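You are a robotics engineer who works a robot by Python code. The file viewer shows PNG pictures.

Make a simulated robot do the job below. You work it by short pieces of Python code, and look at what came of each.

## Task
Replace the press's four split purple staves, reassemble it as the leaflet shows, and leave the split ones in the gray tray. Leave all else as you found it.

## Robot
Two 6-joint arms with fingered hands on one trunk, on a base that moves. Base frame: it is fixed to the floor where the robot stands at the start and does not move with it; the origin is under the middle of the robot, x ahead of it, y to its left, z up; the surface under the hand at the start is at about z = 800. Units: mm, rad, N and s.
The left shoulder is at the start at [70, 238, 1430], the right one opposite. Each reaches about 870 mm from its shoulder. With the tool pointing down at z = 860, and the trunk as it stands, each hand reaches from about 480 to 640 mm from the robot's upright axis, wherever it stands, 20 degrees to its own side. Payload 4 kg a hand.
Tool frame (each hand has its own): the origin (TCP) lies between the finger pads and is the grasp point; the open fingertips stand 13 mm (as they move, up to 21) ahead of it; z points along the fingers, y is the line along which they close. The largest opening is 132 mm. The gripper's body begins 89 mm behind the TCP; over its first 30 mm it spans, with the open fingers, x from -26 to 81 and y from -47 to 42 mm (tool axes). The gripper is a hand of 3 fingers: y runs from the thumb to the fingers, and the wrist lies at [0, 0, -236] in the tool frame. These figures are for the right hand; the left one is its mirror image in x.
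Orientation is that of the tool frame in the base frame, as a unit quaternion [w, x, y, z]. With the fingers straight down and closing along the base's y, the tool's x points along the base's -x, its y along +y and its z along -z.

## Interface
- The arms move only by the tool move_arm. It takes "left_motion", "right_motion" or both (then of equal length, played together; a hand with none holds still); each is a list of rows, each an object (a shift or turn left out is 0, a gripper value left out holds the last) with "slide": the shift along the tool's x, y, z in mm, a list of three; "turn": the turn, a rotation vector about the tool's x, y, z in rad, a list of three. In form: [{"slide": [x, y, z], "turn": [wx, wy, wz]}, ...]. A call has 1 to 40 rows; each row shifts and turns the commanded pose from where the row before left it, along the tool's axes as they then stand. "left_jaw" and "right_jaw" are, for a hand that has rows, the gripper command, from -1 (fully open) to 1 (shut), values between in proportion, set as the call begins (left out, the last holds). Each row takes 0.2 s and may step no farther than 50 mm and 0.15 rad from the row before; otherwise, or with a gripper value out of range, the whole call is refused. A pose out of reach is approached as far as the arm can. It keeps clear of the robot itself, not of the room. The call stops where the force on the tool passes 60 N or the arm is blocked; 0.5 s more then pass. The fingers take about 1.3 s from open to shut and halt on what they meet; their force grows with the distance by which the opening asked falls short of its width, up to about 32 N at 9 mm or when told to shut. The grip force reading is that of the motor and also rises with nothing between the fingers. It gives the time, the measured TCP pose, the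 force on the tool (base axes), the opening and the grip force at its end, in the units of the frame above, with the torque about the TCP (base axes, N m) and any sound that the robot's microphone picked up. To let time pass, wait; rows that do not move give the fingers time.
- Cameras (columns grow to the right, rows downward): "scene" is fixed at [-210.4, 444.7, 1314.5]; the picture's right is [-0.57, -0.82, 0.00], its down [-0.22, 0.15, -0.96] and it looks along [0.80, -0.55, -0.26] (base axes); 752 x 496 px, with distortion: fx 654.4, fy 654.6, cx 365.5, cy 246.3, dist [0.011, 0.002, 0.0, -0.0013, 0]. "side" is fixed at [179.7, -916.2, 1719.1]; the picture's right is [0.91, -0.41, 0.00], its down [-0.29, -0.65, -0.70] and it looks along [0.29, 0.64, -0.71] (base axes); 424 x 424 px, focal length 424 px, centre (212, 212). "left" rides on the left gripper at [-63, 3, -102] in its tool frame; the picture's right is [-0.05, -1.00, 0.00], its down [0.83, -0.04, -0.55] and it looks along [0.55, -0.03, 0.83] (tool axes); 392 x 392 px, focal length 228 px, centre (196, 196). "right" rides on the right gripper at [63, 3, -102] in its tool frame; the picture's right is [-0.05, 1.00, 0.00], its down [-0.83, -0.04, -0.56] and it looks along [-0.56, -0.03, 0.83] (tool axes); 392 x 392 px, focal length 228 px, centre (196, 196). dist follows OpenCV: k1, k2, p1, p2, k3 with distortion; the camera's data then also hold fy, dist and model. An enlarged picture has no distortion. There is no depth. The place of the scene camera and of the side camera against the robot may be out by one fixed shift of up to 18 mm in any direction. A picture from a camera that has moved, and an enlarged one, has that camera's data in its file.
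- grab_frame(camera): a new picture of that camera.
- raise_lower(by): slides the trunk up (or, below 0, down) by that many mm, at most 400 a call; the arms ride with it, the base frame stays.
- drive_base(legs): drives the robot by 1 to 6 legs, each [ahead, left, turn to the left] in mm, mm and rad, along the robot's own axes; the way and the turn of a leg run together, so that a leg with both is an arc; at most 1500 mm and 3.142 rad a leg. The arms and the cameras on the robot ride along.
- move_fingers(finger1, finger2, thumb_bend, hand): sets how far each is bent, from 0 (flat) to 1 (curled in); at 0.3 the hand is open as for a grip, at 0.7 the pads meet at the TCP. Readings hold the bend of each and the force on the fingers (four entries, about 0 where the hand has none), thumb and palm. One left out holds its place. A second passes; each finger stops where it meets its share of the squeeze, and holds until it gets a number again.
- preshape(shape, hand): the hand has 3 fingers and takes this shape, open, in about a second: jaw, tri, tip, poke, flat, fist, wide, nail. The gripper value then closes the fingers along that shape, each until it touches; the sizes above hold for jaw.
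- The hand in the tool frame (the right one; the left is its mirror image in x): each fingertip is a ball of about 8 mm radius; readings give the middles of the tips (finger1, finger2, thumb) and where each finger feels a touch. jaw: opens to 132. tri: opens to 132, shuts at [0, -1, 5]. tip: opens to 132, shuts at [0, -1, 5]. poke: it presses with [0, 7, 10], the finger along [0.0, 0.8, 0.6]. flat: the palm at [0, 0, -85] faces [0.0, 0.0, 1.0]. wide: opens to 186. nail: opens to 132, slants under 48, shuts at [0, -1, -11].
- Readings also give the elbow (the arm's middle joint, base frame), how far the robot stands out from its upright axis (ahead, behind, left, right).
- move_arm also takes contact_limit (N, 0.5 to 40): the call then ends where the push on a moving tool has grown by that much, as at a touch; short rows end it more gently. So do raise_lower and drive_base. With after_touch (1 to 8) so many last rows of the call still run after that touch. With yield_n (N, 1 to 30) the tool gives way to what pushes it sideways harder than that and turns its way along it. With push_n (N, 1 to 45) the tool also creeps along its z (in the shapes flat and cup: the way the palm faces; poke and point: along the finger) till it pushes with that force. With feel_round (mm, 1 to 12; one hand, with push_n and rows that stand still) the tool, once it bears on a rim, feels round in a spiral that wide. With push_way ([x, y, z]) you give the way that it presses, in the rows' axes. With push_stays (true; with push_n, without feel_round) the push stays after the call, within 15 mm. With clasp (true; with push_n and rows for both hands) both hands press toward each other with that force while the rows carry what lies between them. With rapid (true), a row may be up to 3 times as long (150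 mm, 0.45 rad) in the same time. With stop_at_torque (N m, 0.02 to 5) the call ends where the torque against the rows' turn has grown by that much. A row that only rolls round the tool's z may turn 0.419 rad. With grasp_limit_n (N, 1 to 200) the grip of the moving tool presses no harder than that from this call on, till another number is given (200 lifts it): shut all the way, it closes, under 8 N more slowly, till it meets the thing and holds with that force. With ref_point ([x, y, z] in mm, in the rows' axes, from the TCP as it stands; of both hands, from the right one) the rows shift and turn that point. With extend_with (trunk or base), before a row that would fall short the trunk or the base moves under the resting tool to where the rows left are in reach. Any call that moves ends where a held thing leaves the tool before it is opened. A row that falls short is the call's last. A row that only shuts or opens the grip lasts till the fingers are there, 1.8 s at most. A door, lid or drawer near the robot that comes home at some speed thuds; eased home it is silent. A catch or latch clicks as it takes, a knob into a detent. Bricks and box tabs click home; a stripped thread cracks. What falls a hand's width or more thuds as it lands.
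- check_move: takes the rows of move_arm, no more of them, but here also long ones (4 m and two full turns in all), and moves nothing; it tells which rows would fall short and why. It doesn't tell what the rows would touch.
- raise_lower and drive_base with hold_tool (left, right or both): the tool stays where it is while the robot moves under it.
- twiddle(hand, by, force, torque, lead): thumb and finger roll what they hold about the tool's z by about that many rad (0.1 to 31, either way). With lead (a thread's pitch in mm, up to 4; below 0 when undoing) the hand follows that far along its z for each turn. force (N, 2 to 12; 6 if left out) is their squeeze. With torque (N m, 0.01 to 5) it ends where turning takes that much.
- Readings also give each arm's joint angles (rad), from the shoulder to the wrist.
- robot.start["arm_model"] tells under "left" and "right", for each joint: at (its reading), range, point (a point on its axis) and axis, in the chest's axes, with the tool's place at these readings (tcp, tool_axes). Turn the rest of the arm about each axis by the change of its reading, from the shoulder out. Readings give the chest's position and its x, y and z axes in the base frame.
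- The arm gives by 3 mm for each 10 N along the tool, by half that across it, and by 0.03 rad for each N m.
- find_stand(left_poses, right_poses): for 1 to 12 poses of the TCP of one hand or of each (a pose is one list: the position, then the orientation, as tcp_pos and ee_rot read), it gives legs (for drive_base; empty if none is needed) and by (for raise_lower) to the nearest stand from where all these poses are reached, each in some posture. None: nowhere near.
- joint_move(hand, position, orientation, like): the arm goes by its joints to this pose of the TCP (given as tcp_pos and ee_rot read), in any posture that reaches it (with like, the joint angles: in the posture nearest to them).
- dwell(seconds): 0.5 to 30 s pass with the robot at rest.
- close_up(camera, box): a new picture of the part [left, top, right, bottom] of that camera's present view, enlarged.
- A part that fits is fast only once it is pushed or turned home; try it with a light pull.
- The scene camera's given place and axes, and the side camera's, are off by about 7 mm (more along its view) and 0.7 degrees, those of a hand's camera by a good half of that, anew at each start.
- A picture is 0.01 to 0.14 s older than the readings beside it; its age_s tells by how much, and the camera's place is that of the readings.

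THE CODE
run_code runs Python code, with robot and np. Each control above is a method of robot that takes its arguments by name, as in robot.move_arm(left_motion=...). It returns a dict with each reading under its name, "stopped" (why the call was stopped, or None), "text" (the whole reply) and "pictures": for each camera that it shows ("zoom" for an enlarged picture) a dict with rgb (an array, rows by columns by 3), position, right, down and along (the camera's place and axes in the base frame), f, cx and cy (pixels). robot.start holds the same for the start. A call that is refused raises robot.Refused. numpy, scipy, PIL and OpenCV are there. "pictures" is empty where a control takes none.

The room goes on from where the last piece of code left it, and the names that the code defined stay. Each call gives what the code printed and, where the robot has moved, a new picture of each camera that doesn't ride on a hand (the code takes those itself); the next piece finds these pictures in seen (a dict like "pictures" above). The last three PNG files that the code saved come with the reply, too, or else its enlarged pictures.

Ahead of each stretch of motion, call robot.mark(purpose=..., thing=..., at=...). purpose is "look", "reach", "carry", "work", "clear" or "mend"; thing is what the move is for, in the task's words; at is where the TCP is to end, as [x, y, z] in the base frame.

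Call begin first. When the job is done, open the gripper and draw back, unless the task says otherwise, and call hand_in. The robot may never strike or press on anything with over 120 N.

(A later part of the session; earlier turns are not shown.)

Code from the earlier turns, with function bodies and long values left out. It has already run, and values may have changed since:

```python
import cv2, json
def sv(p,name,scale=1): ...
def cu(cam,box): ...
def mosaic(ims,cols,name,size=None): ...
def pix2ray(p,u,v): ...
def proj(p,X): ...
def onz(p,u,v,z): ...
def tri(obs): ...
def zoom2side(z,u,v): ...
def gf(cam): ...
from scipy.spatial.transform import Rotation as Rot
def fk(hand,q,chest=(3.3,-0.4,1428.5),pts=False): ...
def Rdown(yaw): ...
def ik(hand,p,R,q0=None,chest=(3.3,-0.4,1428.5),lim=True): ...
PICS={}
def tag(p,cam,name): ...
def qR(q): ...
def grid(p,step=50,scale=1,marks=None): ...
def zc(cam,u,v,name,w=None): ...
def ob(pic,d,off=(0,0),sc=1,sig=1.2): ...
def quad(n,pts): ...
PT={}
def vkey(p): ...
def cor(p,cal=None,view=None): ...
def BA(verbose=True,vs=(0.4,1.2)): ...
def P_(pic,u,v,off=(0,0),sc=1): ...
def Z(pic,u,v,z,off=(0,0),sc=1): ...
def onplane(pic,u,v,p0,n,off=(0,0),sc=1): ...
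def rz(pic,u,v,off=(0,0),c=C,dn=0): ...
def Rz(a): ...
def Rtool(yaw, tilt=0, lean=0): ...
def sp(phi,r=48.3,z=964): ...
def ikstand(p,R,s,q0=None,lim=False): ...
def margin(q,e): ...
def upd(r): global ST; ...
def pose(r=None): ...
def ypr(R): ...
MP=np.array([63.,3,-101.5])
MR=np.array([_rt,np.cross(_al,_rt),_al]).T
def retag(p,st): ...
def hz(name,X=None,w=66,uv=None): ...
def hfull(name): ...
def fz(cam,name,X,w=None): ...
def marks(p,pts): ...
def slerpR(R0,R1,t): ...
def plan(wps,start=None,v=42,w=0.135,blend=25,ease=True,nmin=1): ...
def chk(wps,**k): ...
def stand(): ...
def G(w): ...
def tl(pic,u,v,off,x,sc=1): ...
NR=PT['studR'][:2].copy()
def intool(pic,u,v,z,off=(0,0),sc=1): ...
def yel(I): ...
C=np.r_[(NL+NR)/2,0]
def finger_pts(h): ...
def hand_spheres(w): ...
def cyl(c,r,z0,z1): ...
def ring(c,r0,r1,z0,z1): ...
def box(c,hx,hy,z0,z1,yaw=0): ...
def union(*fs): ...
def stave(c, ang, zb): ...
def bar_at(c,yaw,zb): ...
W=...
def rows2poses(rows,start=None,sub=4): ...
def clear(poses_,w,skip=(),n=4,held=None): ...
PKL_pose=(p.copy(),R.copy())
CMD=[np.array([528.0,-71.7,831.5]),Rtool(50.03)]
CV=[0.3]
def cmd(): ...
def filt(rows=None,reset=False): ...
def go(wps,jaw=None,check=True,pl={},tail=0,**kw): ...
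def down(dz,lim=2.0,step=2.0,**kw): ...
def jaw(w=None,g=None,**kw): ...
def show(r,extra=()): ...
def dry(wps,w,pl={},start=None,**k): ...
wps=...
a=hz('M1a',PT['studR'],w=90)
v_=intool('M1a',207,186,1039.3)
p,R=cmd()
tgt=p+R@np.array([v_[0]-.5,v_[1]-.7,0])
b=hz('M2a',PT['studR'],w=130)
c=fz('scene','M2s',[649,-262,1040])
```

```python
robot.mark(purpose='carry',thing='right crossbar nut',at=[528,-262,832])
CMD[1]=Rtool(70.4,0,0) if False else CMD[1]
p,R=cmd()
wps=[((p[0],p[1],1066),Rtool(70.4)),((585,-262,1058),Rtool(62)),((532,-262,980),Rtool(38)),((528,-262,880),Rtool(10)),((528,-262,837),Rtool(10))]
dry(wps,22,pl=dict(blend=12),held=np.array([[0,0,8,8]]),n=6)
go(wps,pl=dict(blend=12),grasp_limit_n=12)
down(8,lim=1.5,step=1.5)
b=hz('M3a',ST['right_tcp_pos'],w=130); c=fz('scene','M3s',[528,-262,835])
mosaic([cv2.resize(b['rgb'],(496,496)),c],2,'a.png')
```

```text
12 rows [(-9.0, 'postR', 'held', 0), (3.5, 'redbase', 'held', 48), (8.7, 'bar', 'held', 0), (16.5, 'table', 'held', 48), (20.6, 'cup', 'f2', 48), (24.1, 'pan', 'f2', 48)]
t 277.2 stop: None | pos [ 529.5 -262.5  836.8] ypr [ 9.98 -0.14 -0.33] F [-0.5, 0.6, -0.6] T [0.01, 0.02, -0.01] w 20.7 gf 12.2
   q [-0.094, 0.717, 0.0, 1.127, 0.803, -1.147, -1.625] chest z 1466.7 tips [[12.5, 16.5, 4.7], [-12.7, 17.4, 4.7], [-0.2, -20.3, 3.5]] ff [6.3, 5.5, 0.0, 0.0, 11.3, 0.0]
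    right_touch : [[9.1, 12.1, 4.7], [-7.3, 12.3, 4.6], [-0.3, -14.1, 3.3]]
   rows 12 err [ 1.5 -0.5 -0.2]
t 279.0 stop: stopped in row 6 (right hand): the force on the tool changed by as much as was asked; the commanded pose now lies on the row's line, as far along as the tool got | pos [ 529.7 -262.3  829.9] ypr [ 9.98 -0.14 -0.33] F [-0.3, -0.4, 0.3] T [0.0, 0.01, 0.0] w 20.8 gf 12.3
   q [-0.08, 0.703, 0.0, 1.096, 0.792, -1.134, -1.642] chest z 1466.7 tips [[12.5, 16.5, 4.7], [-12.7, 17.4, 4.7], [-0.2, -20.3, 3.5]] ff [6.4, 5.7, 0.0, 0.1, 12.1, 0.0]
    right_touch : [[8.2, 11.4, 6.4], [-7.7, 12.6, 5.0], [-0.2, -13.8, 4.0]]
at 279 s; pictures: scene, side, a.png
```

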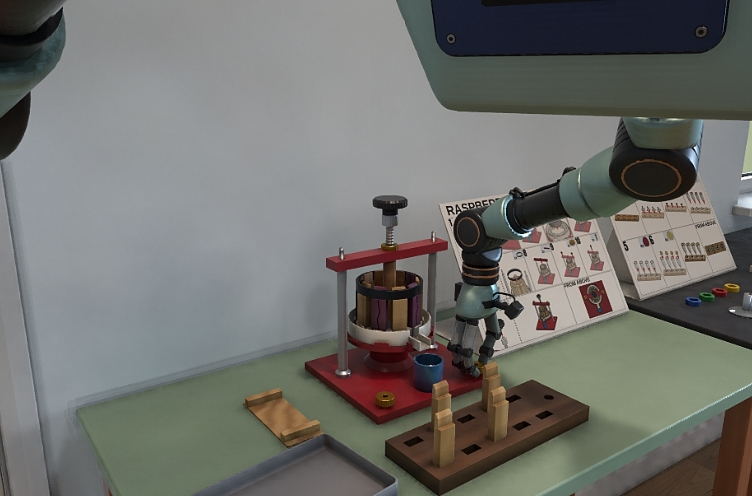

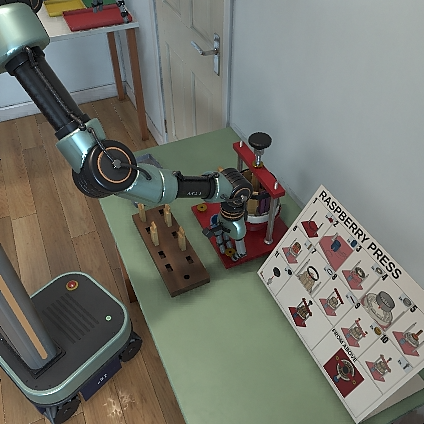

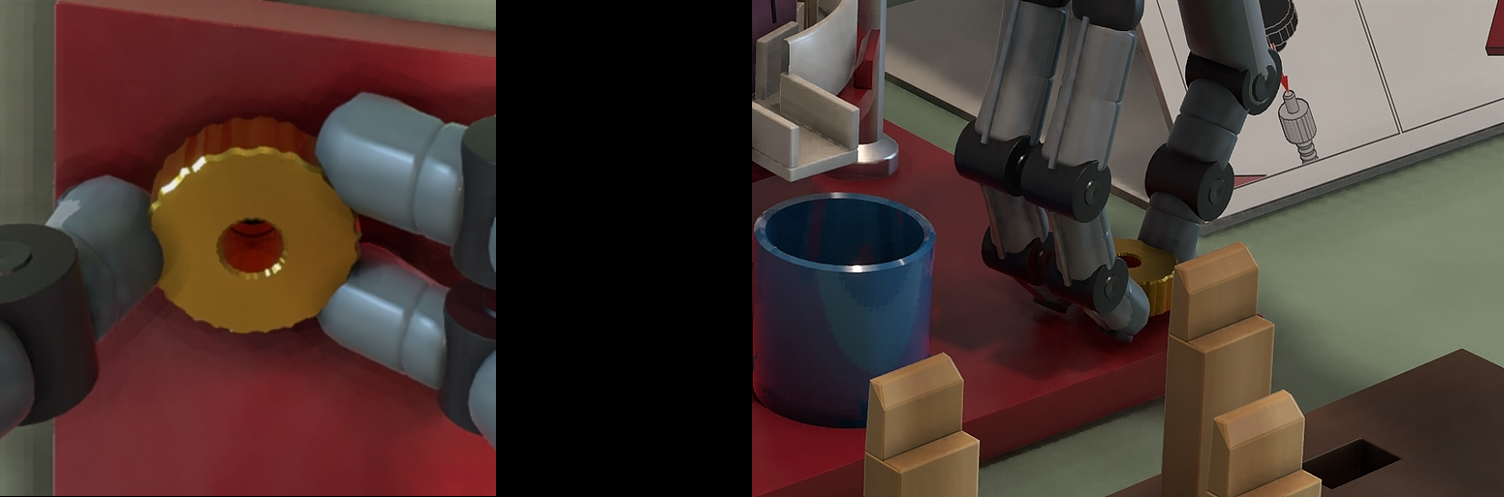

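```python
PKR_pose=cmd()
Wb=W['bar']; W['knob']=union(cyl(C,14.5,1008,1029),cyl(C,7,1008,1063),cyl(C,13.5,1062,1096),cyl(C,29,1095,1108.2))
def grasp_pose(tipc,R): return np.array(tipc,float)-R@np.array([0,0,4.8]),R
for th in (0,10,15,20):
    for off in (30,35,40,45,50,60):
        g=grasp_pose(C+[0,off,1015],Rtool(-90,-th))
        print(th,off,clear([g],46,skip=('bar',),n=1),clear([g],31,skip=('bar',),n=2),[round(float(margin(*ikstand(g[0]+[0,0,dz],g[1],(-10,100,25,38)))),2) for dz in (0,40)])
```

```text
0 30 [(-4.0, 'knob', 'f2', 0)] [(-4.0, 'knob', 'f2', 0), (16.6, 'stem', 'f2tip', 0)] [0.29, 0.2]
0 35 [(-2.9, 'knob', 'palm', 0)] [(-2.9, 'knob', 'palm', 0), (19.2, 'stem', 'f2tip', 0)] [0.29, 0.2]
0 40 [(-2.9, 'knob', 'palm', 0)] [(-2.9, 'knob', 'palm', 0), (22.3, 'stem', 'f2tip', 0)] [0.28, 0.19]
0 45 [(-2.9, 'knob', 'palm', 0)] [(-2.9, 'knob', 'palm', 0), (25.7, 'stem', 'f2tip', 0)] [0.28, 0.19]
0 50 [(-1.7, 'knob', 'palm', 0)] [(-1.7, 'knob', 'palm', 0), (25.9, 'postL', 'f1tip', 0)] [0.27, 0.18]
0 60 [(5.3, 'knob', 'palm', 0)] [(5.3, 'knob', 'palm', 0), (18.5, 'postL', 'f1tip', 0)] [0.26, 0.17]
10 30 [(-1.2, 'knob', 'palm', 0)] [(-1.2, 'knob', 'palm', 0), (18.1, 'stem', 'f2tip', 0)] [0.21, 0.11]
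10 35 [(1.0, 'knob', 'palm', 0)] [(1.0, 'knob', 'palm', 0), (20.6, 'stem', 'f2tip', 0)] [0.21, 0.11]
10 40 [(4.5, 'knob', 'palm', 0)] [(4.5, 'knob', 'palm', 0), (23.5, 'stem', 'f2tip', 0)] [0.2, 0.1]
10 45 [(8.6, 'knob', 'palm', 0)] [(8.6, 'knob', 'palm', 0), (26.9, 'stem', 'f2tip', 0)] [0.2, 0.1]
10 50 [(13.0, 'knob', 'palm', 0)] [(13.0, 'knob', 'palm', 0), (25.8, 'postL', 'f1tip', 0)] [0.2, 0.09]
10 60 [(22.3, 'knob', 'palm', 0)] [(18.2, 'postL', 'f1tip', 0), (22.3, 'knob', 'palm', 0)] [0.19, 0.08]
15 30 [(3.4, 'knob', 'palm', 0)] [(3.4, 'knob', 'palm', 0), (18.9, 'stem', 'f2tip', 0)] [0.19, 0.08]
15 35 [(7.5, 'knob', 'palm', 0)] [(7.5, 'knob', 'palm', 0), (21.3, 'stem', 'f2tip', 0)] [0.18, 0.08]
15 40 [(11.9, 'knob', 'palm', 0)] [(11.9, 'knob', 'palm', 0), (24.3, 'stem', 'f2tip', 0)] [0.18, 0.07]
15 45 [(16.5, 'knob', 'palm', 0)] [(16.5, 'knob', 'palm', 0), (27.6, 'stem', 'f2tip', 0)] [0.18, 0.07]
15 50 [(21.2, 'knob', 'palm', 0)] [(21.2, 'knob', 'palm', 0), (25.9, 'postL', 'f1tip', 0)] [0.17, 0.06]
15 60 [(23.8, 'postL', 'f1tip', 0)] [(18.2, 'postL', 'f1tip', 0), (30.9, 'knob', 'palm', 0)] [0.17, 0.06]
20 30 [(10.4, 'knob', 'palm', 0)] [(7.5, 'knob', 'f2tip', 0), (19.7, 'stem', 'f2tip', 0)] [0.17, 0.06]
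20 35 [(15.1, 'knob', 'palm', 0)] [(10.8, 'knob', 'f2tip', 0), (22.2, 'stem', 'f2tip', 0)] [0.16, 0.06]
20 40 [(19.7, 'knob', 'f2tip', 0)] [(14.6, 'knob', 'f2tip', 0), (25.0, 'stem', 'f2tip', 0)] [0.16, 0.05]
20 45 [(23.3, 'knob', 'f2tip', 0)] [(18.5, 'knob', 'f2tip', 0), (28.3, 'stem', 'f2tip', 0)] [0.16, 0.05]
20 50 [(27.1, 'knob', 'f2tip', 0)] [(22.7, 'knob', 'f2tip', 0), (26.0, 'postL', 'f1tip', 0)] [0.16, 0.05]
20 60 [(23.9, 'postL', 'f1tip', 0)] [(18.3, 'postL', 'f1tip', 0), (31.5, 'knob', 'f2tip', 0)] [0.15, 0.04]
at 279 s; pictures: none, as the robot has not moved
```

```python
del W['knob']
W['nutL']=cyl(PKL_pose[0],15,817,832); W['nutR']=cyl(PKR_pose[0],15,817,832)
BG=grasp_pose(C+[0,35,1015],Rtool(-90.1,-15)); print(BG[0])
p,R=cmd()
wps=[((p[0],p[1],880),R),((527,-225,960),Rtool(-22,-3)),((560,-130,1035),Rtool(-72,-8)),((610,-114,1050),Rtool(-88,-12)),((648.4,-118,1047),Rtool(-90.1,-15))]
rows=dry(wps,46,n=7); c=robot.check_move(right_motion=rows)['text']; print(c)
if 'fall short' not in c:
    robot.mark(purpose='clear',thing='right crossbar nut',at=[529,-262,830]); jaw(46)
    robot.mark(purpose='reach',thing='crossbar',at=[648,-131,1020]); go(wps)
    a=hfull('B1'); b=hz('B1a',PT['studL'],w=90); c=fz('scene','B1s',[649,-140,1060],w=150)
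    mosaic([cv2.resize(a['rgb'],(496,496)),cv2.resize(grid(b,marks=marks(b,[PT['studL'],PT['barNL'],PT['barFL']])),(496,496)),c['rgb'][:,128:624]],3,'a.png')
```

```text
[ 648.44 -131.32 1019.64]
17 rows [(-0.5, 'redbase', 'thtip', 0), (8.0, 'nutR', 'thtip', 1), (9.4, 'bar', 'f1tip', 59), (12.3, 'table', 'thtip', 0), (13.7, 'cup', 'f2', 0), (18.4, 'postL', 'f1', 60), (18.6, 'pan', 'f2', 3)]
every row is in reach
right fingertips at the last pose, as now bent (base frame): [[665.0, -107.0, 1040.0], [665.0, -130.0, 1046.0], [628.0, -118.0, 1044.0]]
t 280.4 stop: None | pos [ 529.7 -262.1  829.5] ypr [ 9.98 -0.14 -0.33] F [0.2, -0.5, -0.5] T [0.0, -0.03, 0.06] w 45.3 gf 0.1
   q [-0.08, 0.702, 0.0, 1.096, 0.792, -1.133, -1.642] chest z 1466.7 tips [[12.4, 31.3, 4.8], [-12.2, 29.7, 5.8], [-0.1, -32.6, 4.2]] ff [0.0, 0.0, 0.1, 0.0, 0.1, 0.0]
    right_mean force : [-0.04, 0.03, 0.64]
t 284.3 stop: None | pos [ 648.  -116.1 1047.4] ypr [-89.98 -15.11   0.17] F [-0.5, 0.3, 0.5] T [0.01, 0.0, -0.02] w 45.4 gf 0.0
   q [0.445, 0.454, 0.0, 1.382, 0.159, -1.923, 0.271] chest z 1466.3 tips [[12.4, 31.3, 4.8], [-11.3, 30.7, 5.1], [0.2, -31.3, 3.9]] ff [0.1, 0.0, 0.1, 0.0, 0.0, 0.0]
   rows 17 err [-0.4  1.9  0.4]
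at 284 s; pictures: scene, side, a.png
```

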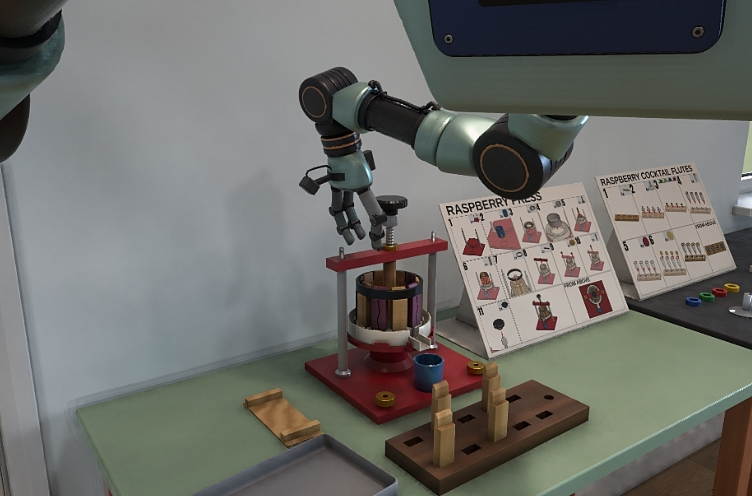

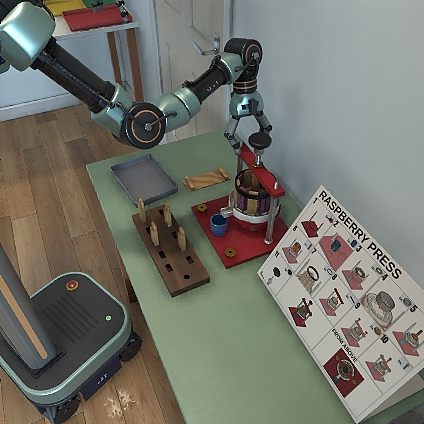

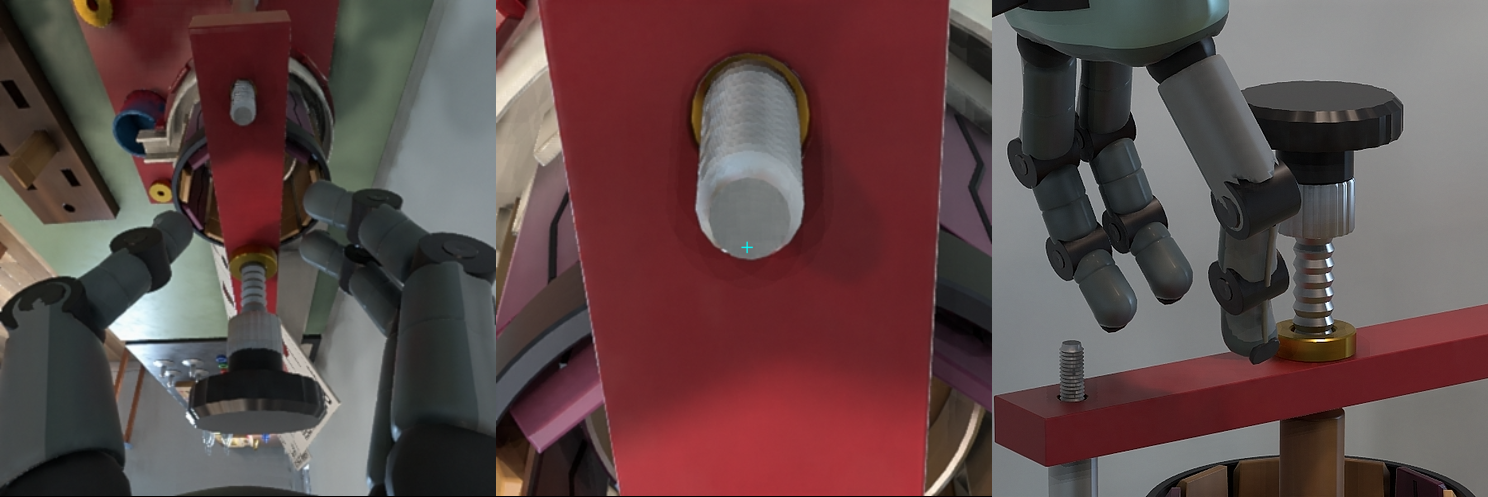

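```python
USECMD=[True]
def retag(p,st):
    tp,R=pose(st)
    M=np.array([p['right'],p['down'],p['along']],float).T; U,_,Vt=np.linalg.svd(M); M=U@Vt
    Rc=M@MR.T; pc=np.array(p['position'])-Rc@MP
    if USECMD[0]: tp2=0.8*CMD[0]+0.2*pc; R2=Rot.from_matrix([CMD[1],CMD[1],CMD[1],Rc]).mean().as_matrix()
    else: tp2=(tp+pc)/2; R2=Rot.from_matrix([R,Rc]).mean().as_matrix()
    p['raw']=(pc,Rc,tp,R); p['tcp']=tp2; p['R']=R2; p['tips']=np.array(st['right_fingertips'])
    p['position']=tp2+R2@MP; p['right'],p['down'],p['along']=(R2@MR).T
b=hz('B1a',PT['studL'],w=90); print(b['raw'][0],b['raw'][2],CMD[0],proj(cor(b),PT['studL']),PICS['B1a']['cx'],PICS['B1a']['cy'])
wps=[((648.4,-126,1033),BG[1]),BG]
dry(wps,46,skip=('bar',),pl=dict(v=14,blend=6))
go(wps,pl=dict(v=14,blend=6))
jaw(g=1,grasp_limit_n=200)
a=hfull('B2'); b=hz('B2a',PT['studL'],w=90); c=fz('scene','B2s',[649,-140,1050],w=150)
mosaic([cv2.resize(a['rgb'],(496,496)),cv2.resize(grid(b,marks=marks(b,[PT['studL'],PT['barNL'],PT['barFL']])),(496,496)),c['rgb'][:,128:624]],3,'a.png')
```

```text
[ 648.25 -115.13 1047.89] [ 648.  -116.1 1047.4] [ 648.3  -117.5  1047.11] [198.88 198.79] 222.1 640.3
4 rows [(25.8, 'stem', 'f2tip', 16), (34.0, 's54', 'f1tip', 16), (34.4, 'postL', 'f1tip', 0), (36.7, 'hoop', 'f1tip', 16)]
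t 285.4 stop: None | pos [ 647.5 -131.7 1021.2] ypr [-90.17 -15.27  -0.02] F [0.4, -0.2, 0.1] T [-0.01, 0.0, 0.02] w 45.4 gf 0.1
   q [0.415, 0.468, 0.0, 1.323, 0.173, -1.836, 0.265] chest z 1466.3 tips [[12.4, 31.3, 4.8], [-11.3, 30.7, 5.1], [0.2, -31.3, 3.9]] ff [0.0, 0.0, 0.1, 0.0, 0.0, 0.0]
   rows 4 err [-0.94 -0.38  1.56]
t 286.9 stop: None | pos [ 647.8 -129.6 1019.6] ypr [-90.17 -15.11  -0.02] F [-1.3, -0.9, 0.4] T [0.01, -0.03, 0.0] w 27.1 gf 31.5
   q [0.414, 0.466, 0.0, 1.325, 0.173, -1.836, 0.265] chest z 1466.3 tips [[12.5, 22.0, 5.3], [-12.0, 21.5, 5.4], [-0.3, -21.0, 4.3]] ff [15.3, 14.4, 0.0, 0.0, 30.5, 0.0]
    right_mean force : [-0.22, -0.08, 0.1]
    right_touch : [[11.8, 17.1, 5.1], [-12.2, 17.3, 5.0], [0.0, -14.4, 3.5]]
at 287 s; pictures: scene, side, a.png
```

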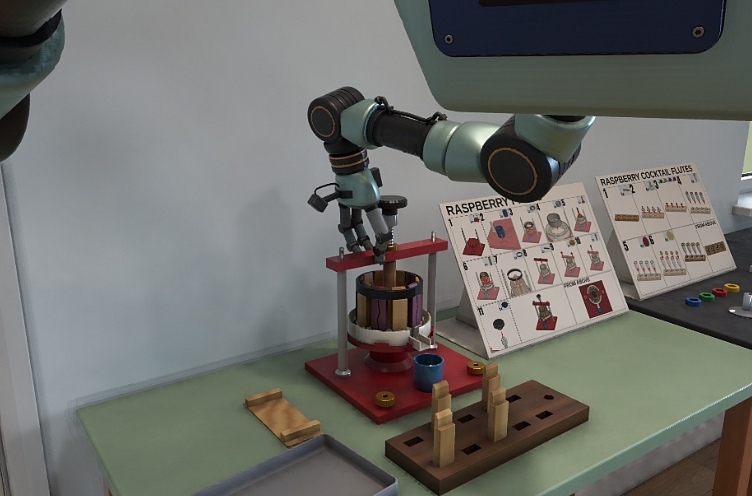

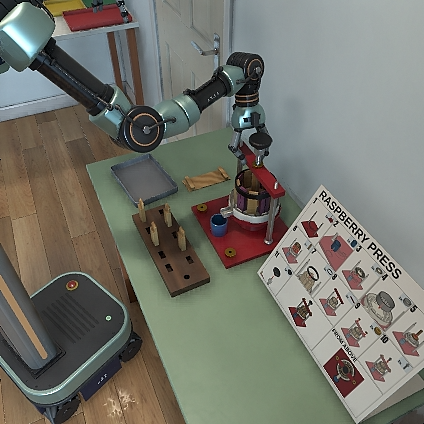

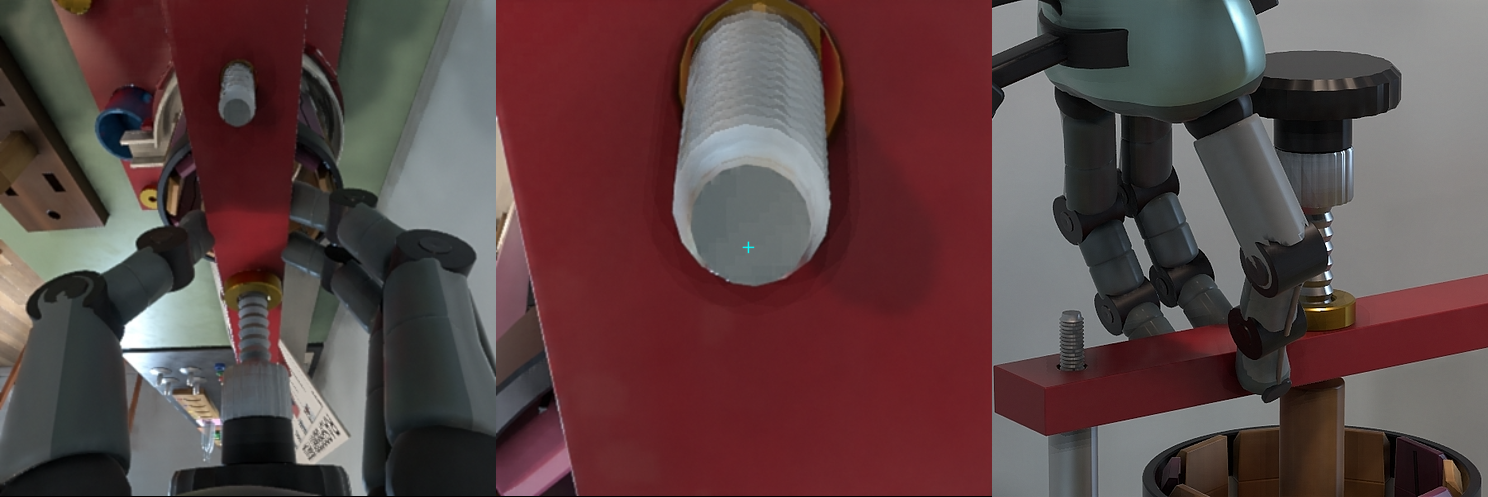

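```python
BARHOME=cmd(); print(BARHOME[0],ypr(BARHOME[1]))
hz('B2b',PT['studL']-[0,0,17.7],w=90); hz('B2c',C+[0,0,1029],w=120)
robot.mark(purpose='carry',thing='crossbar',at=[648,-131,1062])
p,R=cmd()
go([(p+[0,0,42],R)],pl=dict(v=5),contact_limit=12,tail=2)
a=hfull('B3'); b=hz('B3a',PT['studL']+[0,0,42-17.7],w=90); c=fz('scene','B3s',[649,-167,1075],w=150)
mosaic([cv2.resize(a['rgb'],(496,496)),cv2.resize(b['rgb'],(496,496)),c],3,'a.png')
```

```text
[ 648.11 -130.99 1019.92] [-90.13 -15.08  -0.01]
t 288.6 stop: stopped in row 6 (right hand): the force on the tool changed by as much as was asked; the commanded pose now lies on the row's line, as far along as the tool got | pos [ 649. -132. 1034.] ypr [-90.07 -14.86   0.07] F [-0.1, 1.7, -6.2] T [0.11, 0.03, 0.02] w 26.8 gf 32.1
   q [0.417, 0.483, 0.0, 1.361, 0.192, -1.874, 0.269] chest z 1466.3 tips [[11.5, 21.3, 4.1], [-12.0, 21.5, 5.4], [-0.3, -21.0, 4.3]] ff [15.8, 13.7, 0.0, 0.1, 30.2, 0.0]
    right_touch : [[10.8, 16.5, 4.6], [-12.1, 16.7, 4.8], [-0.3, -15.1, 4.3]]
   rows 12 err [  0.89  -1.01 -27.92]
at 289 s; pictures: scene, side
```

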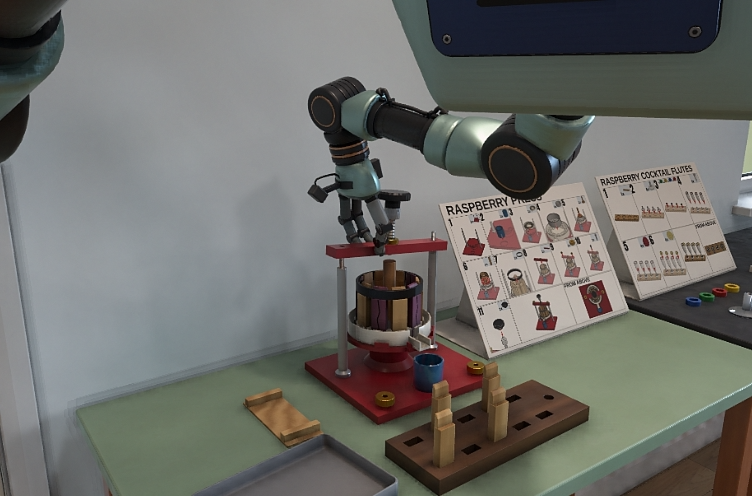

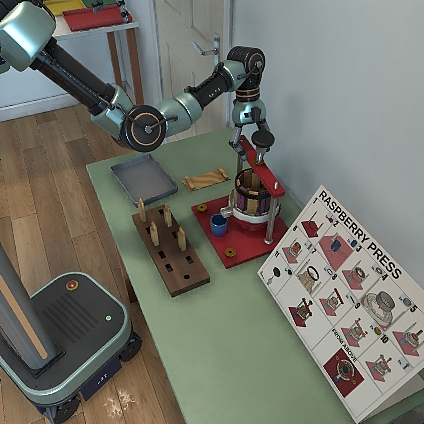

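View /workdir/runs/start0/a.png

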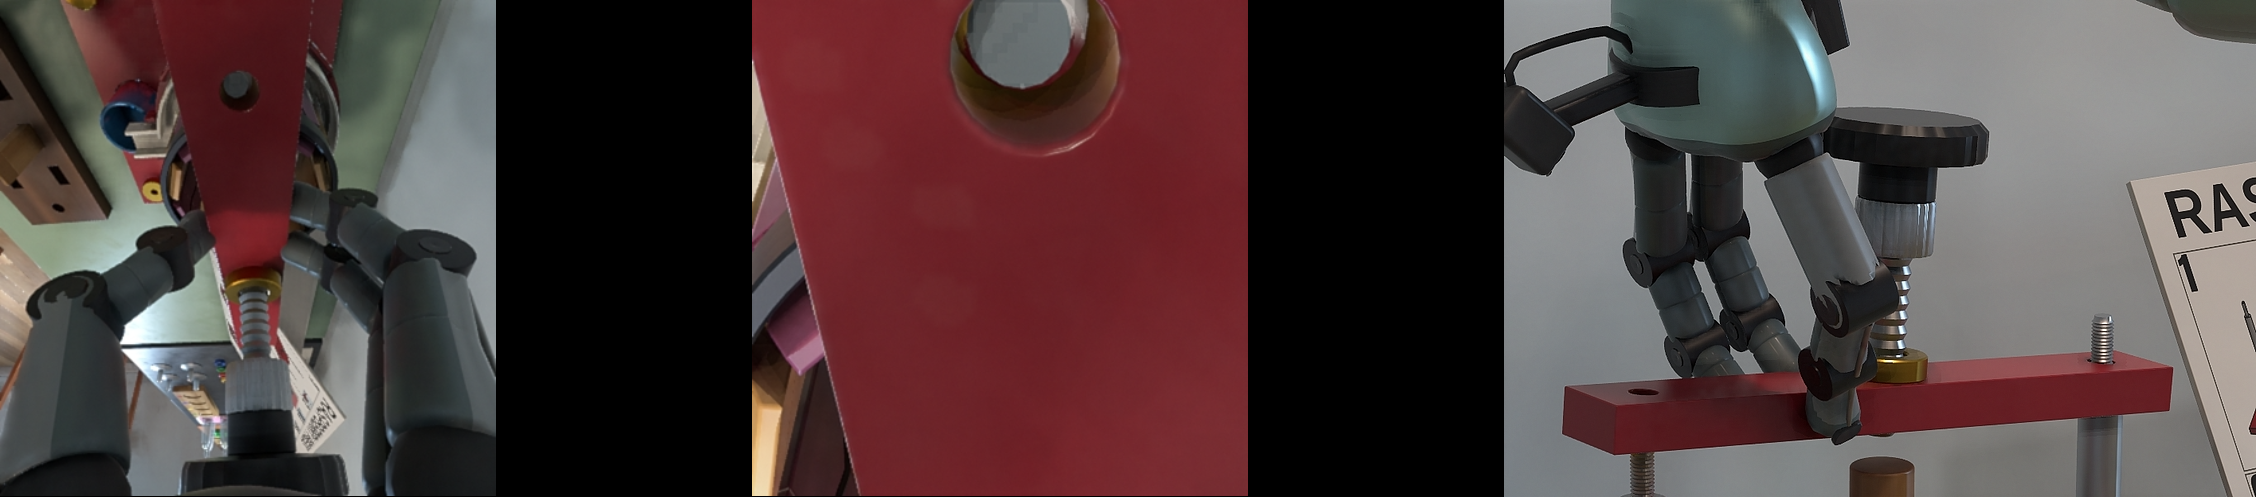

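```python
robot.mark(purpose='mend',thing='crossbar',at=[648,-131,1020])
CMD[0]=np.array([648.3,-131.2,1034.5]); CMD[1]=BARHOME[1].copy(); CV[0]=.5
p,R=cmd()
r=go([(p+[0,0,-7],R)],pl=dict(v=3.5),tail=6)
print(r['right_mean force'],r['right_ft_torque'])
c=fz('scene','B4s',[649,-167,1040],w=150); a=hz('B4a',PT['studL']+[0,0,-6],w=110)
mosaic([c,cv2.resize(a['rgb'],(496,496))],2,'a.png')
```

```text
t 290.8 stop: None | pos [ 648.  -131.7 1026.6] ypr [-90.17 -15.11  -0.02] F [-0.8, 0.0, -3.6] T [0.0, 0.01, 0.0] w 27.0 gf 31.8
   q [0.417, 0.473, 0.0, 1.344, 0.18, -1.859, 0.267] chest z 1466.3 tips [[11.8, 20.9, 4.4], [-12.0, 21.5, 5.4], [-0.3, -21.0, 4.3]] ff [16.5, 15.1, 0.0, 0.0, 31.3, 0.0]
    right_mean force : [-0.87, -0.12, -4.17]
    right_touch : [[11.6, 17.3, 5.0], [-12.4, 17.6, 5.3], [-0.3, -15.3, 3.8]]
   rows 8 err [-0.3 -0.5 -0.9]
[-0.87, -0.12, -4.17] [0.0, 0.01, 0.0]
at 291 s; pictures: scene, side, a.png
```

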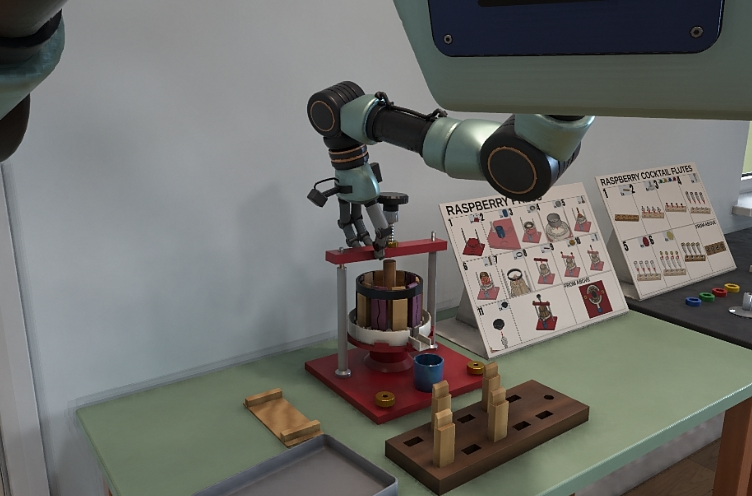

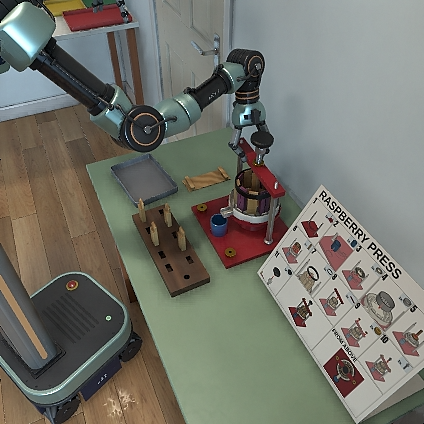

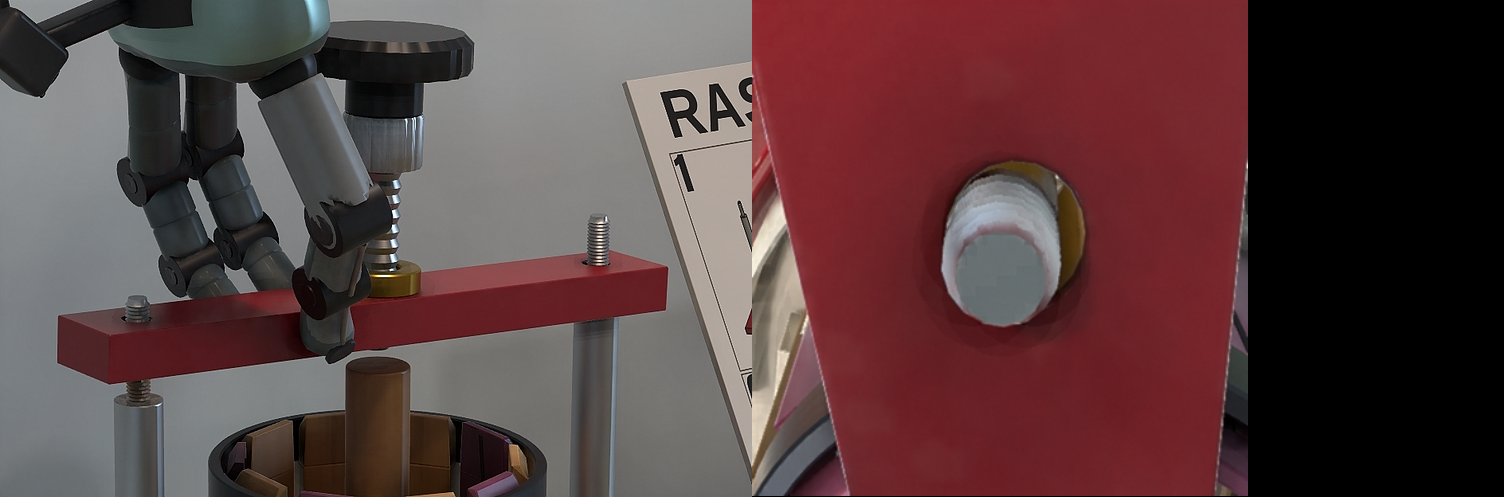

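```python
W['knob']=union(cyl(C,14.5,1008,1029),cyl(C,7,1008,1063),cyl(C,13.5,1062,1096),cyl(C,29,1095,1105.5),cyl(C,26.5,1095,1108.2))
for th,off in ((28,16),(30,12),(32,9),(34,6),(-32,-11)):
    g=grasp_pose(C+[0,off,1015],Rtool(-90,-th))
    print(th,off,clear([g],46,skip=('bar',),n=1),clear([g],31,skip=('bar',),n=3),[[round(float(margin(*ikstand(g[0]+[0,0,dz],g[1],(-10,100,25,tz)))),2) for dz in (0,40)] for tz in (38,62)])
for x in (625,640):
    g=grasp_pose([x-9,67,824.3],Rtool(0,-32)); print(x,clear([g],46,n=3),[round(float(margin(*ikstand(g[0],g[1],(-10,100,25,tz)))),2) for tz in (38,62)])
print([round(float(margin(*ikstand(np.array(p_,float),Rtool(y_,-32),(-10,100,25,38)))),2) for p_,y_ in [((648,-100,1060),-90),((648,-30,1060),-75),((645,30,1050),-45),((640,67,980),-15),((630,67,900),0)]])
d=fz('side','B4d',[649,-150,1090],w=70); e=hz('B4e',uv=(196,355),w=130)
mosaic([d,e],2,'a.png',size=(636,636))
```

```text
28 16 [(9.0, 'knob', 'f2tip', 0)] [(1.6, 'knob', 'f2tip', 0), (15.7, 'stem', 'thtip', 0), (31.6, 'postL', 'cam', 0)] [[0.17, 0.06], [0.23, 0.12]]
30 12 [(8.5, 'knob', 'f2tip', 0)] [(1.0, 'knob', 'f2tip', 0), (14.3, 'stem', 'thtip', 0), (27.3, 'postL', 'cam', 0)] [[0.17, 0.06], [0.24, 0.12]]
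32 9 [(8.5, 'knob', 'f2tip', 0)] [(1.0, 'knob', 'f2tip', 0), (13.4, 'stem', 'thtip', 0), (23.6, 'postL', 'cam', 0)] [[0.17, 0.06], [0.24, 0.13]]
34 6 [(8.8, 'knob', 'f2tip', 0)] [(1.3, 'knob', 'f2tip', 0), (11.9, 'stem', 'f1tip', 0), (19.7, 'postL', 'cam', 0)] [[0.17, 0.07], [0.24, 0.13]]
-32 -11 [(8.5, 'knob', 'f1tip', 0)] [(1.0, 'knob', 'f1tip', 0), (13.9, 'stem', 'thtip', 0), (33.2, 's306', 'f2tip', 0)] [[0.29, 0.35], [0.24, 0.31]]
625 [(-7.4, 'rest', 'f1tip', 0), (5.3, 'table', 'f1tip', 0), (37.0, 'tray', 'cam', 0)] [0.38, 0.31]
640 [(-7.4, 'rest', 'f1tip', 0), (5.3, 'table', 'f1tip', 0), (39.4, 'tray', 'cam', 0)] [0.35, 0.27]
[0.04, 0.12, 0.34, 0.36, 0.43]
at 291 s; pictures: a.png
```

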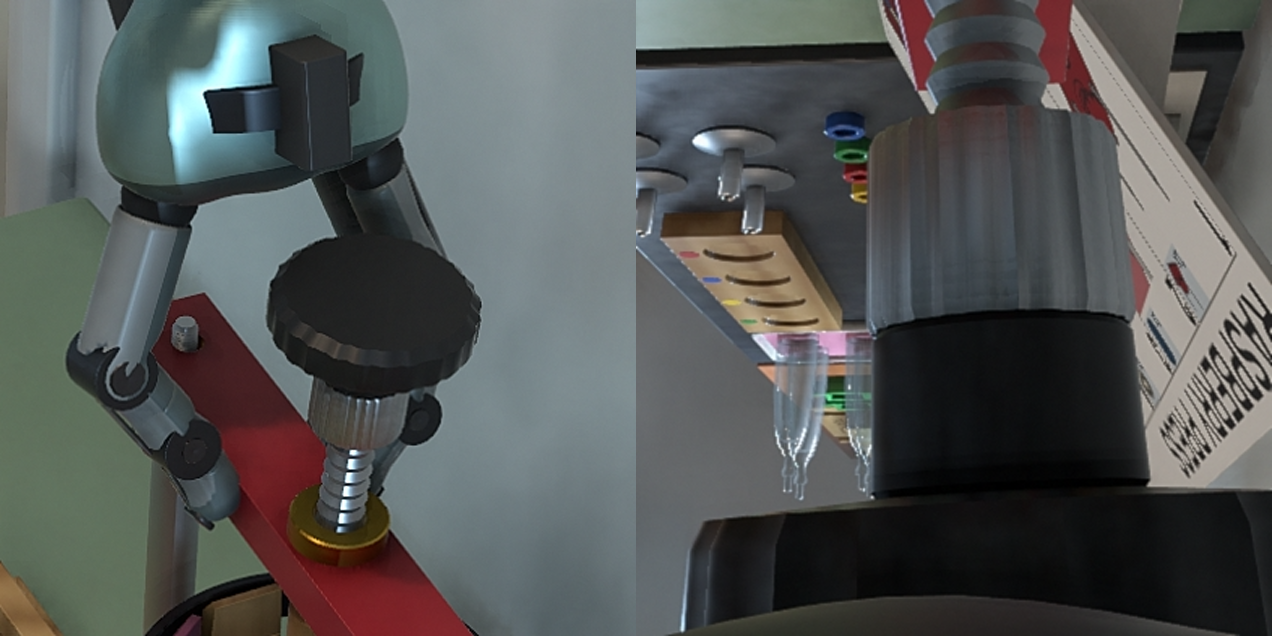

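```python
robot.mark(purpose='mend',thing='crossbar',at=[648,-156,1019])
go([(BARHOME[0]+[0,0,-.3],BARHOME[1])],pl=dict(v=4))
jaw(44)
BG=grasp_pose(C+[0,9,1014.6],Rtool(-90.1,-32)); print(BG[0])
mid=grasp_pose(C+[0,26,1015.5],Rtool(-90.1,-27))
dry([mid,BG],44,skip=('bar',),pl=dict(v=15,w=.09))
go([mid,BG],pl=dict(v=15,w=.09))
a=hfull('B5'); c=fz('scene','B5s',[649,-150,1055],w=150); d=fz('side','B5d',[649,-150,1070],w=70)
mosaic([c,cv2.resize(d['rgb'],(496,496))],2,'a.png')
```

```text
t 291.6 stop: None | pos [ 647.9 -130.3 1020.9] ypr [-90.09 -15.21  -0.09] F [0.2, -0.5, -0.4] T [-0.06, -0.03, 0.08] w 27.0 gf 32.5
   q [0.412, 0.464, 0.0, 1.33, 0.168, -1.84, 0.267] chest z 1465.8 tips [[11.8, 20.9, 4.4], [-12.0, 21.5, 5.4], [-0.3, -21.0, 4.3]] ff [15.3, 16.0, 0.1, 0.0, 31.7, 0.0]
    right_touch : [[10.4, 17.2, 5.1], [-12.4, 16.5, 4.4], [-0.3, -14.8, 3.9]]
   rows 2 err [-0.21  0.69  1.28]
t 293.6 stop: None | pos [ 647.9 -128.5 1020.8] ypr [-90.   -15.27  -0.  ] F [-0.9, -0.9, -0.2] T [-0.02, -0.02, -0.04] w 42.9 gf 0.1
   q [0.412, 0.463, 0.0, 1.332, 0.168, -1.841, 0.267] chest z 1465.7 tips [[12.1, 30.7, 6.1], [-11.5, 29.9, 4.6], [0.0, -30.7, 4.1]] ff [0.0, 0.0, 0.0, 0.0, 0.1, 0.0]
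    right_mean force : [0.24, -0.46, -1.04]
[ 648.44 -156.02 1018.67]
5 rows [(7.5, 'knob', 'f2tip', 19), (17.7, 'stem', 'thtip', 20), (23.3, 'postL', 'cam', 20), (31.4, 's54', 'f1tip', 15)]
t 295.0 stop: None | pos [ 648.6 -157.3 1018.3] ypr [-90.18 -32.    -0.05] F [-0.1, 0.0, -0.8] T [-0.04, -0.01, 0.03] w 43.0 gf 0.1
   q [0.449, 0.354, 0.0, 1.232, -0.23, -1.845, 0.209] chest z 1465.7 tips [[12.1, 30.7, 6.1], [-11.5, 29.9, 4.6], [0.0, -30.7, 4.1]] ff [0.0, 0.0, 0.0, 0.0, 0.0, 0.0]
   rows 5 err [ 0.16 -1.28 -0.37]
at 295 s; pictures: scene, side, a.png
```

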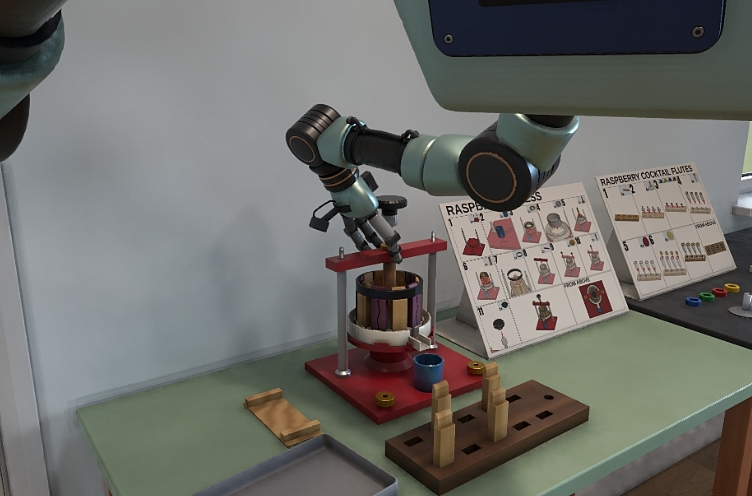

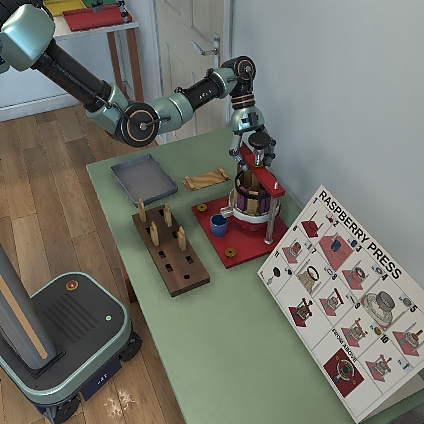

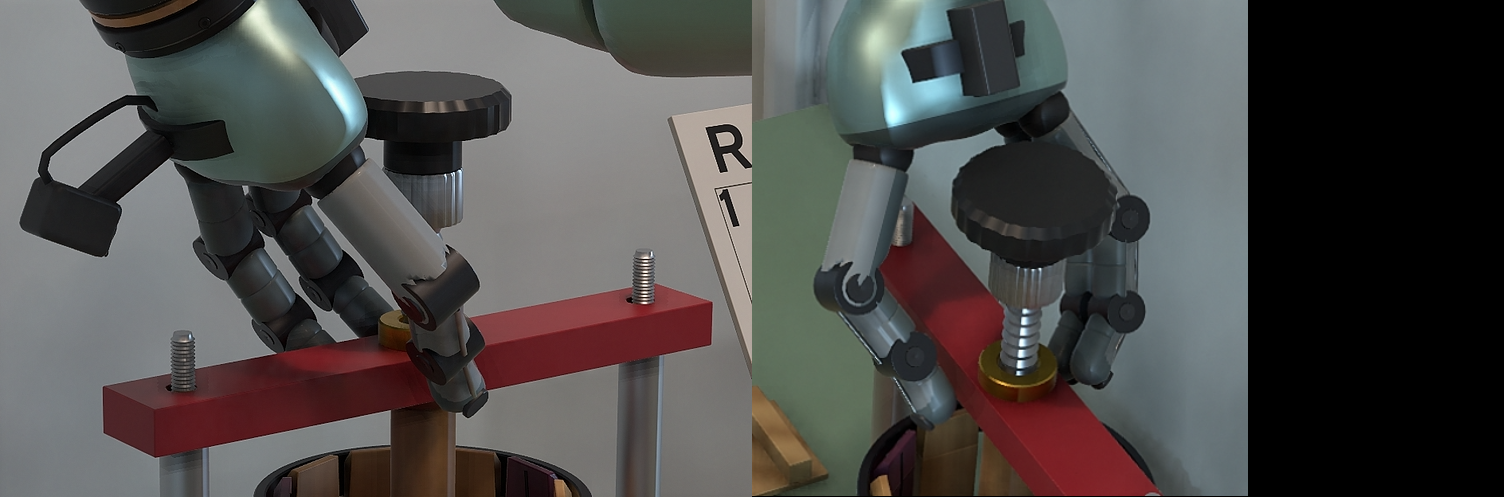

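```python
jaw(g=1)
BARHOME=cmd(); print(BARHOME[0],ypr(BARHOME[1]))
hfull('B6'); hz('B6a',C+[0,0,1050],w=140)
robot.mark(purpose='carry',thing='crossbar',at=[648,-156,1058])
p,R=cmd()
r=go([(p+[0,0,4],Rtool(-90.1,-33.2)),(p+[0,0,12],Rtool(-90.1,-33.2))],pl=dict(v=4,blend=1),contact_limit=12,tail=2)
c=fz('scene','B7s',[649,-160,1050],w=150); a=hz('B7a',C+[0,0,1062],w=140)
mosaic([c,cv2.resize(a['rgb'],(496,496))],2,'a.png')
```

```text
t 296.4 stop: None | pos [ 648.5 -157.4 1017.8] ypr [-90.17 -32.1   -0.3 ] F [0.2, -0.7, -0.4] T [0.0, -0.01, 0.05] w 27.2 gf 31.8
   q [0.447, 0.354, 0.0, 1.234, -0.23, -1.843, 0.209] chest z 1465.7 tips [[11.6, 20.9, 5.0], [-11.5, 21.1, 5.0], [0.0, -22.2, 3.2]] ff [15.2, 14.5, 0.0, 0.1, 30.1, 0.0]
    right_mean force : [0.29, -0.02, -0.11]
    right_touch : [[10.3, 16.6, 4.1], [-11.6, 16.0, 5.4], [-0.2, -16.1, 3.5]]
[ 648.49 -156.58 1018.4 ] [-90.13 -32.02  -0.08]
t 298.0 stop: None | pos [ 649.  -156.5 1028.9] ypr [-89.91 -33.36   0.03] F [0.2, 0.3, -7.6] T [0.08, -0.02, 0.0] w 27.1 gf 32.2
   q [0.452, 0.353, 0.0, 1.258, -0.258, -1.878, 0.192] chest z 1466.1 tips [[11.6, 20.9, 5.0], [-11.5, 21.1, 5.0], [0.4, -21.4, 3.1]] ff [15.4, 14.4, 0.0, 0.0, 29.7, 0.0]
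    right_mean force : [0.22, 0.23, -5.68]
    right_touch : [[10.9, 15.9, 5.0], [-12.2, 16.6, 5.6], [0.2, -16.0, 2.6]]
   rows 7 err [ 0.51  0.08 -1.5 ]
at 298 s; pictures: scene, side, a.png
```

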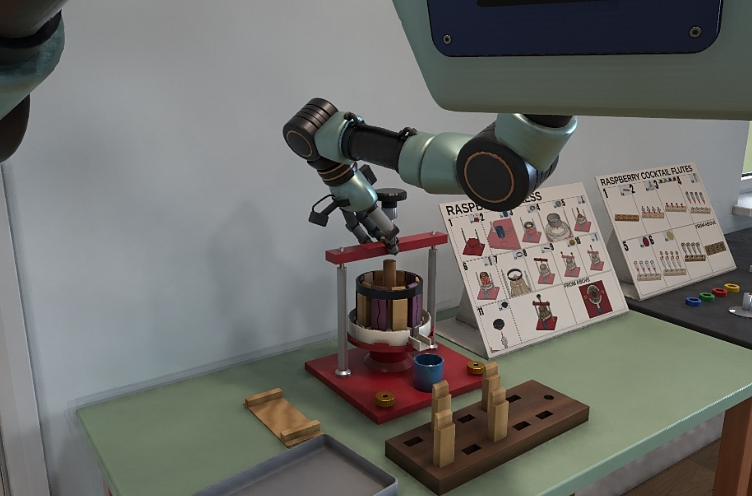

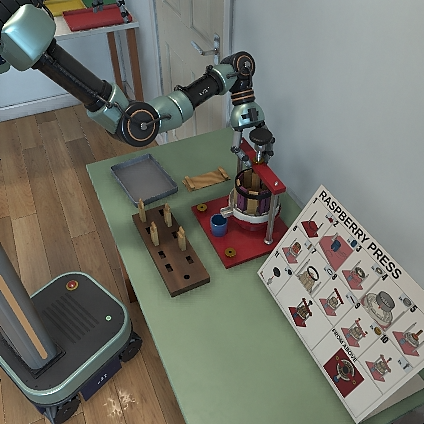

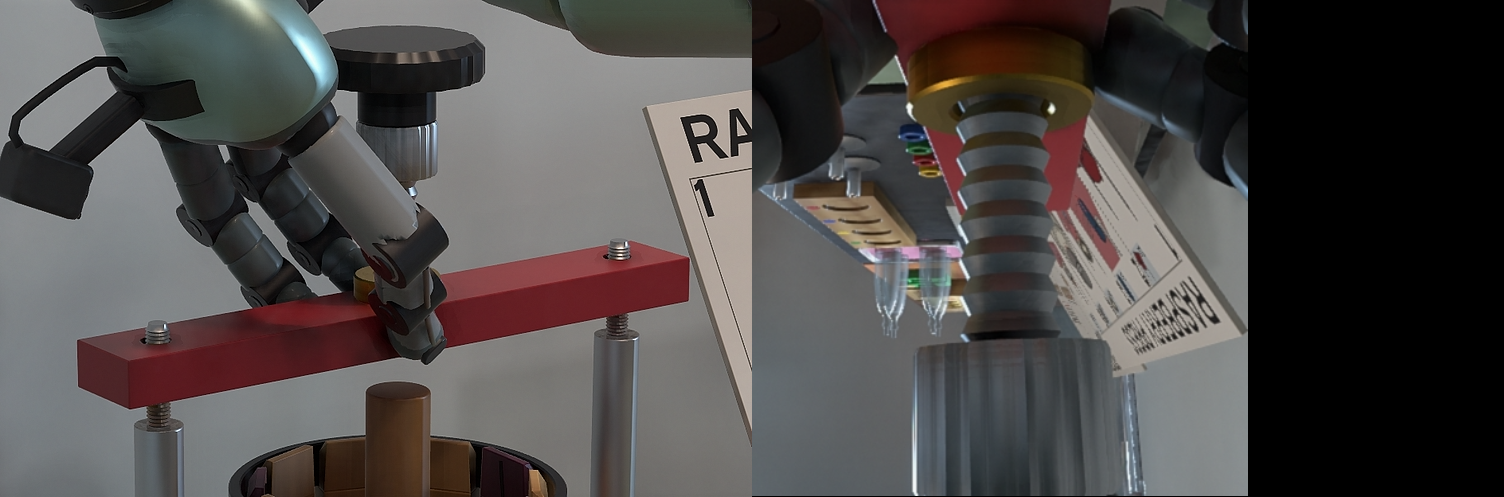

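```python
BARLEVEL=cmd()   # bar level, 10.5 above its seat
def held_from(ptsr,ps):
    p,R=ps; A=np.array(ptsr,float); return np.c_[(A[:,:3]-p)@R,A[:,3]]
hb=held_from([(C[0]+dx,C[1]+dy,1015+10.5,7) for dx in(-9,9) for dy in np.linspace(-108,108,28)],BARLEVEL)
del W['bar'],W['knob']
p,R=cmd()
Rr=Rtool(0,-33.2)
BARREST=np.array([619.5,67.5,p[2]-(1008.2+10.5)+817.5]); print(BARREST)
wps=[(p+[0,0,32],R),((648,-60,1061),Rtool(-78,-33.2)),((636,45,1045),Rtool(-28,-33.2)),((622,67.5,960),Rtool(-3,-33.2)),((619.5,67.5,880),Rr),(BARREST+[0,0,7],Rr)]
PL=dict(v=30,w=.09,blend=14)
rows=plan(wps,start=cmd(),**PL); ps=rows2poses(rows,cmd()); print(len(rows),clear(ps[8:],27,held=hb,n=6),[np.round(q[0]-p,1) for q in ps[:17:4]])
print(robot.check_move(right_motion=rows)['text'])
```

```text
[619.5   67.5  828.86]
25 [(-0.4, 'rest', 'f1tip', 92), (5.5, 'postL', 'held', 23), (10.9, 'postR', 'held', 0), (12.6, 'table', 'f1tip', 92), (18.0, 'tray', 'held', 92), (50.0, 'stem', 'held', 14)] [array([0., 0., 0.]), array([ 0. , -0. , 14.5]), array([-0.1, 12.6, 31.8]), array([-0.3, 41.5, 31.5]), array([-0.4, 70.4, 31.2])]
every row is in reach
right fingertips at the last pose, as now bent (base frame): [[612.0, 89.0, 825.0], [632.0, 89.0, 838.0], [621.0, 47.0, 833.0]]
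at 298 s; pictures: scene, side
```

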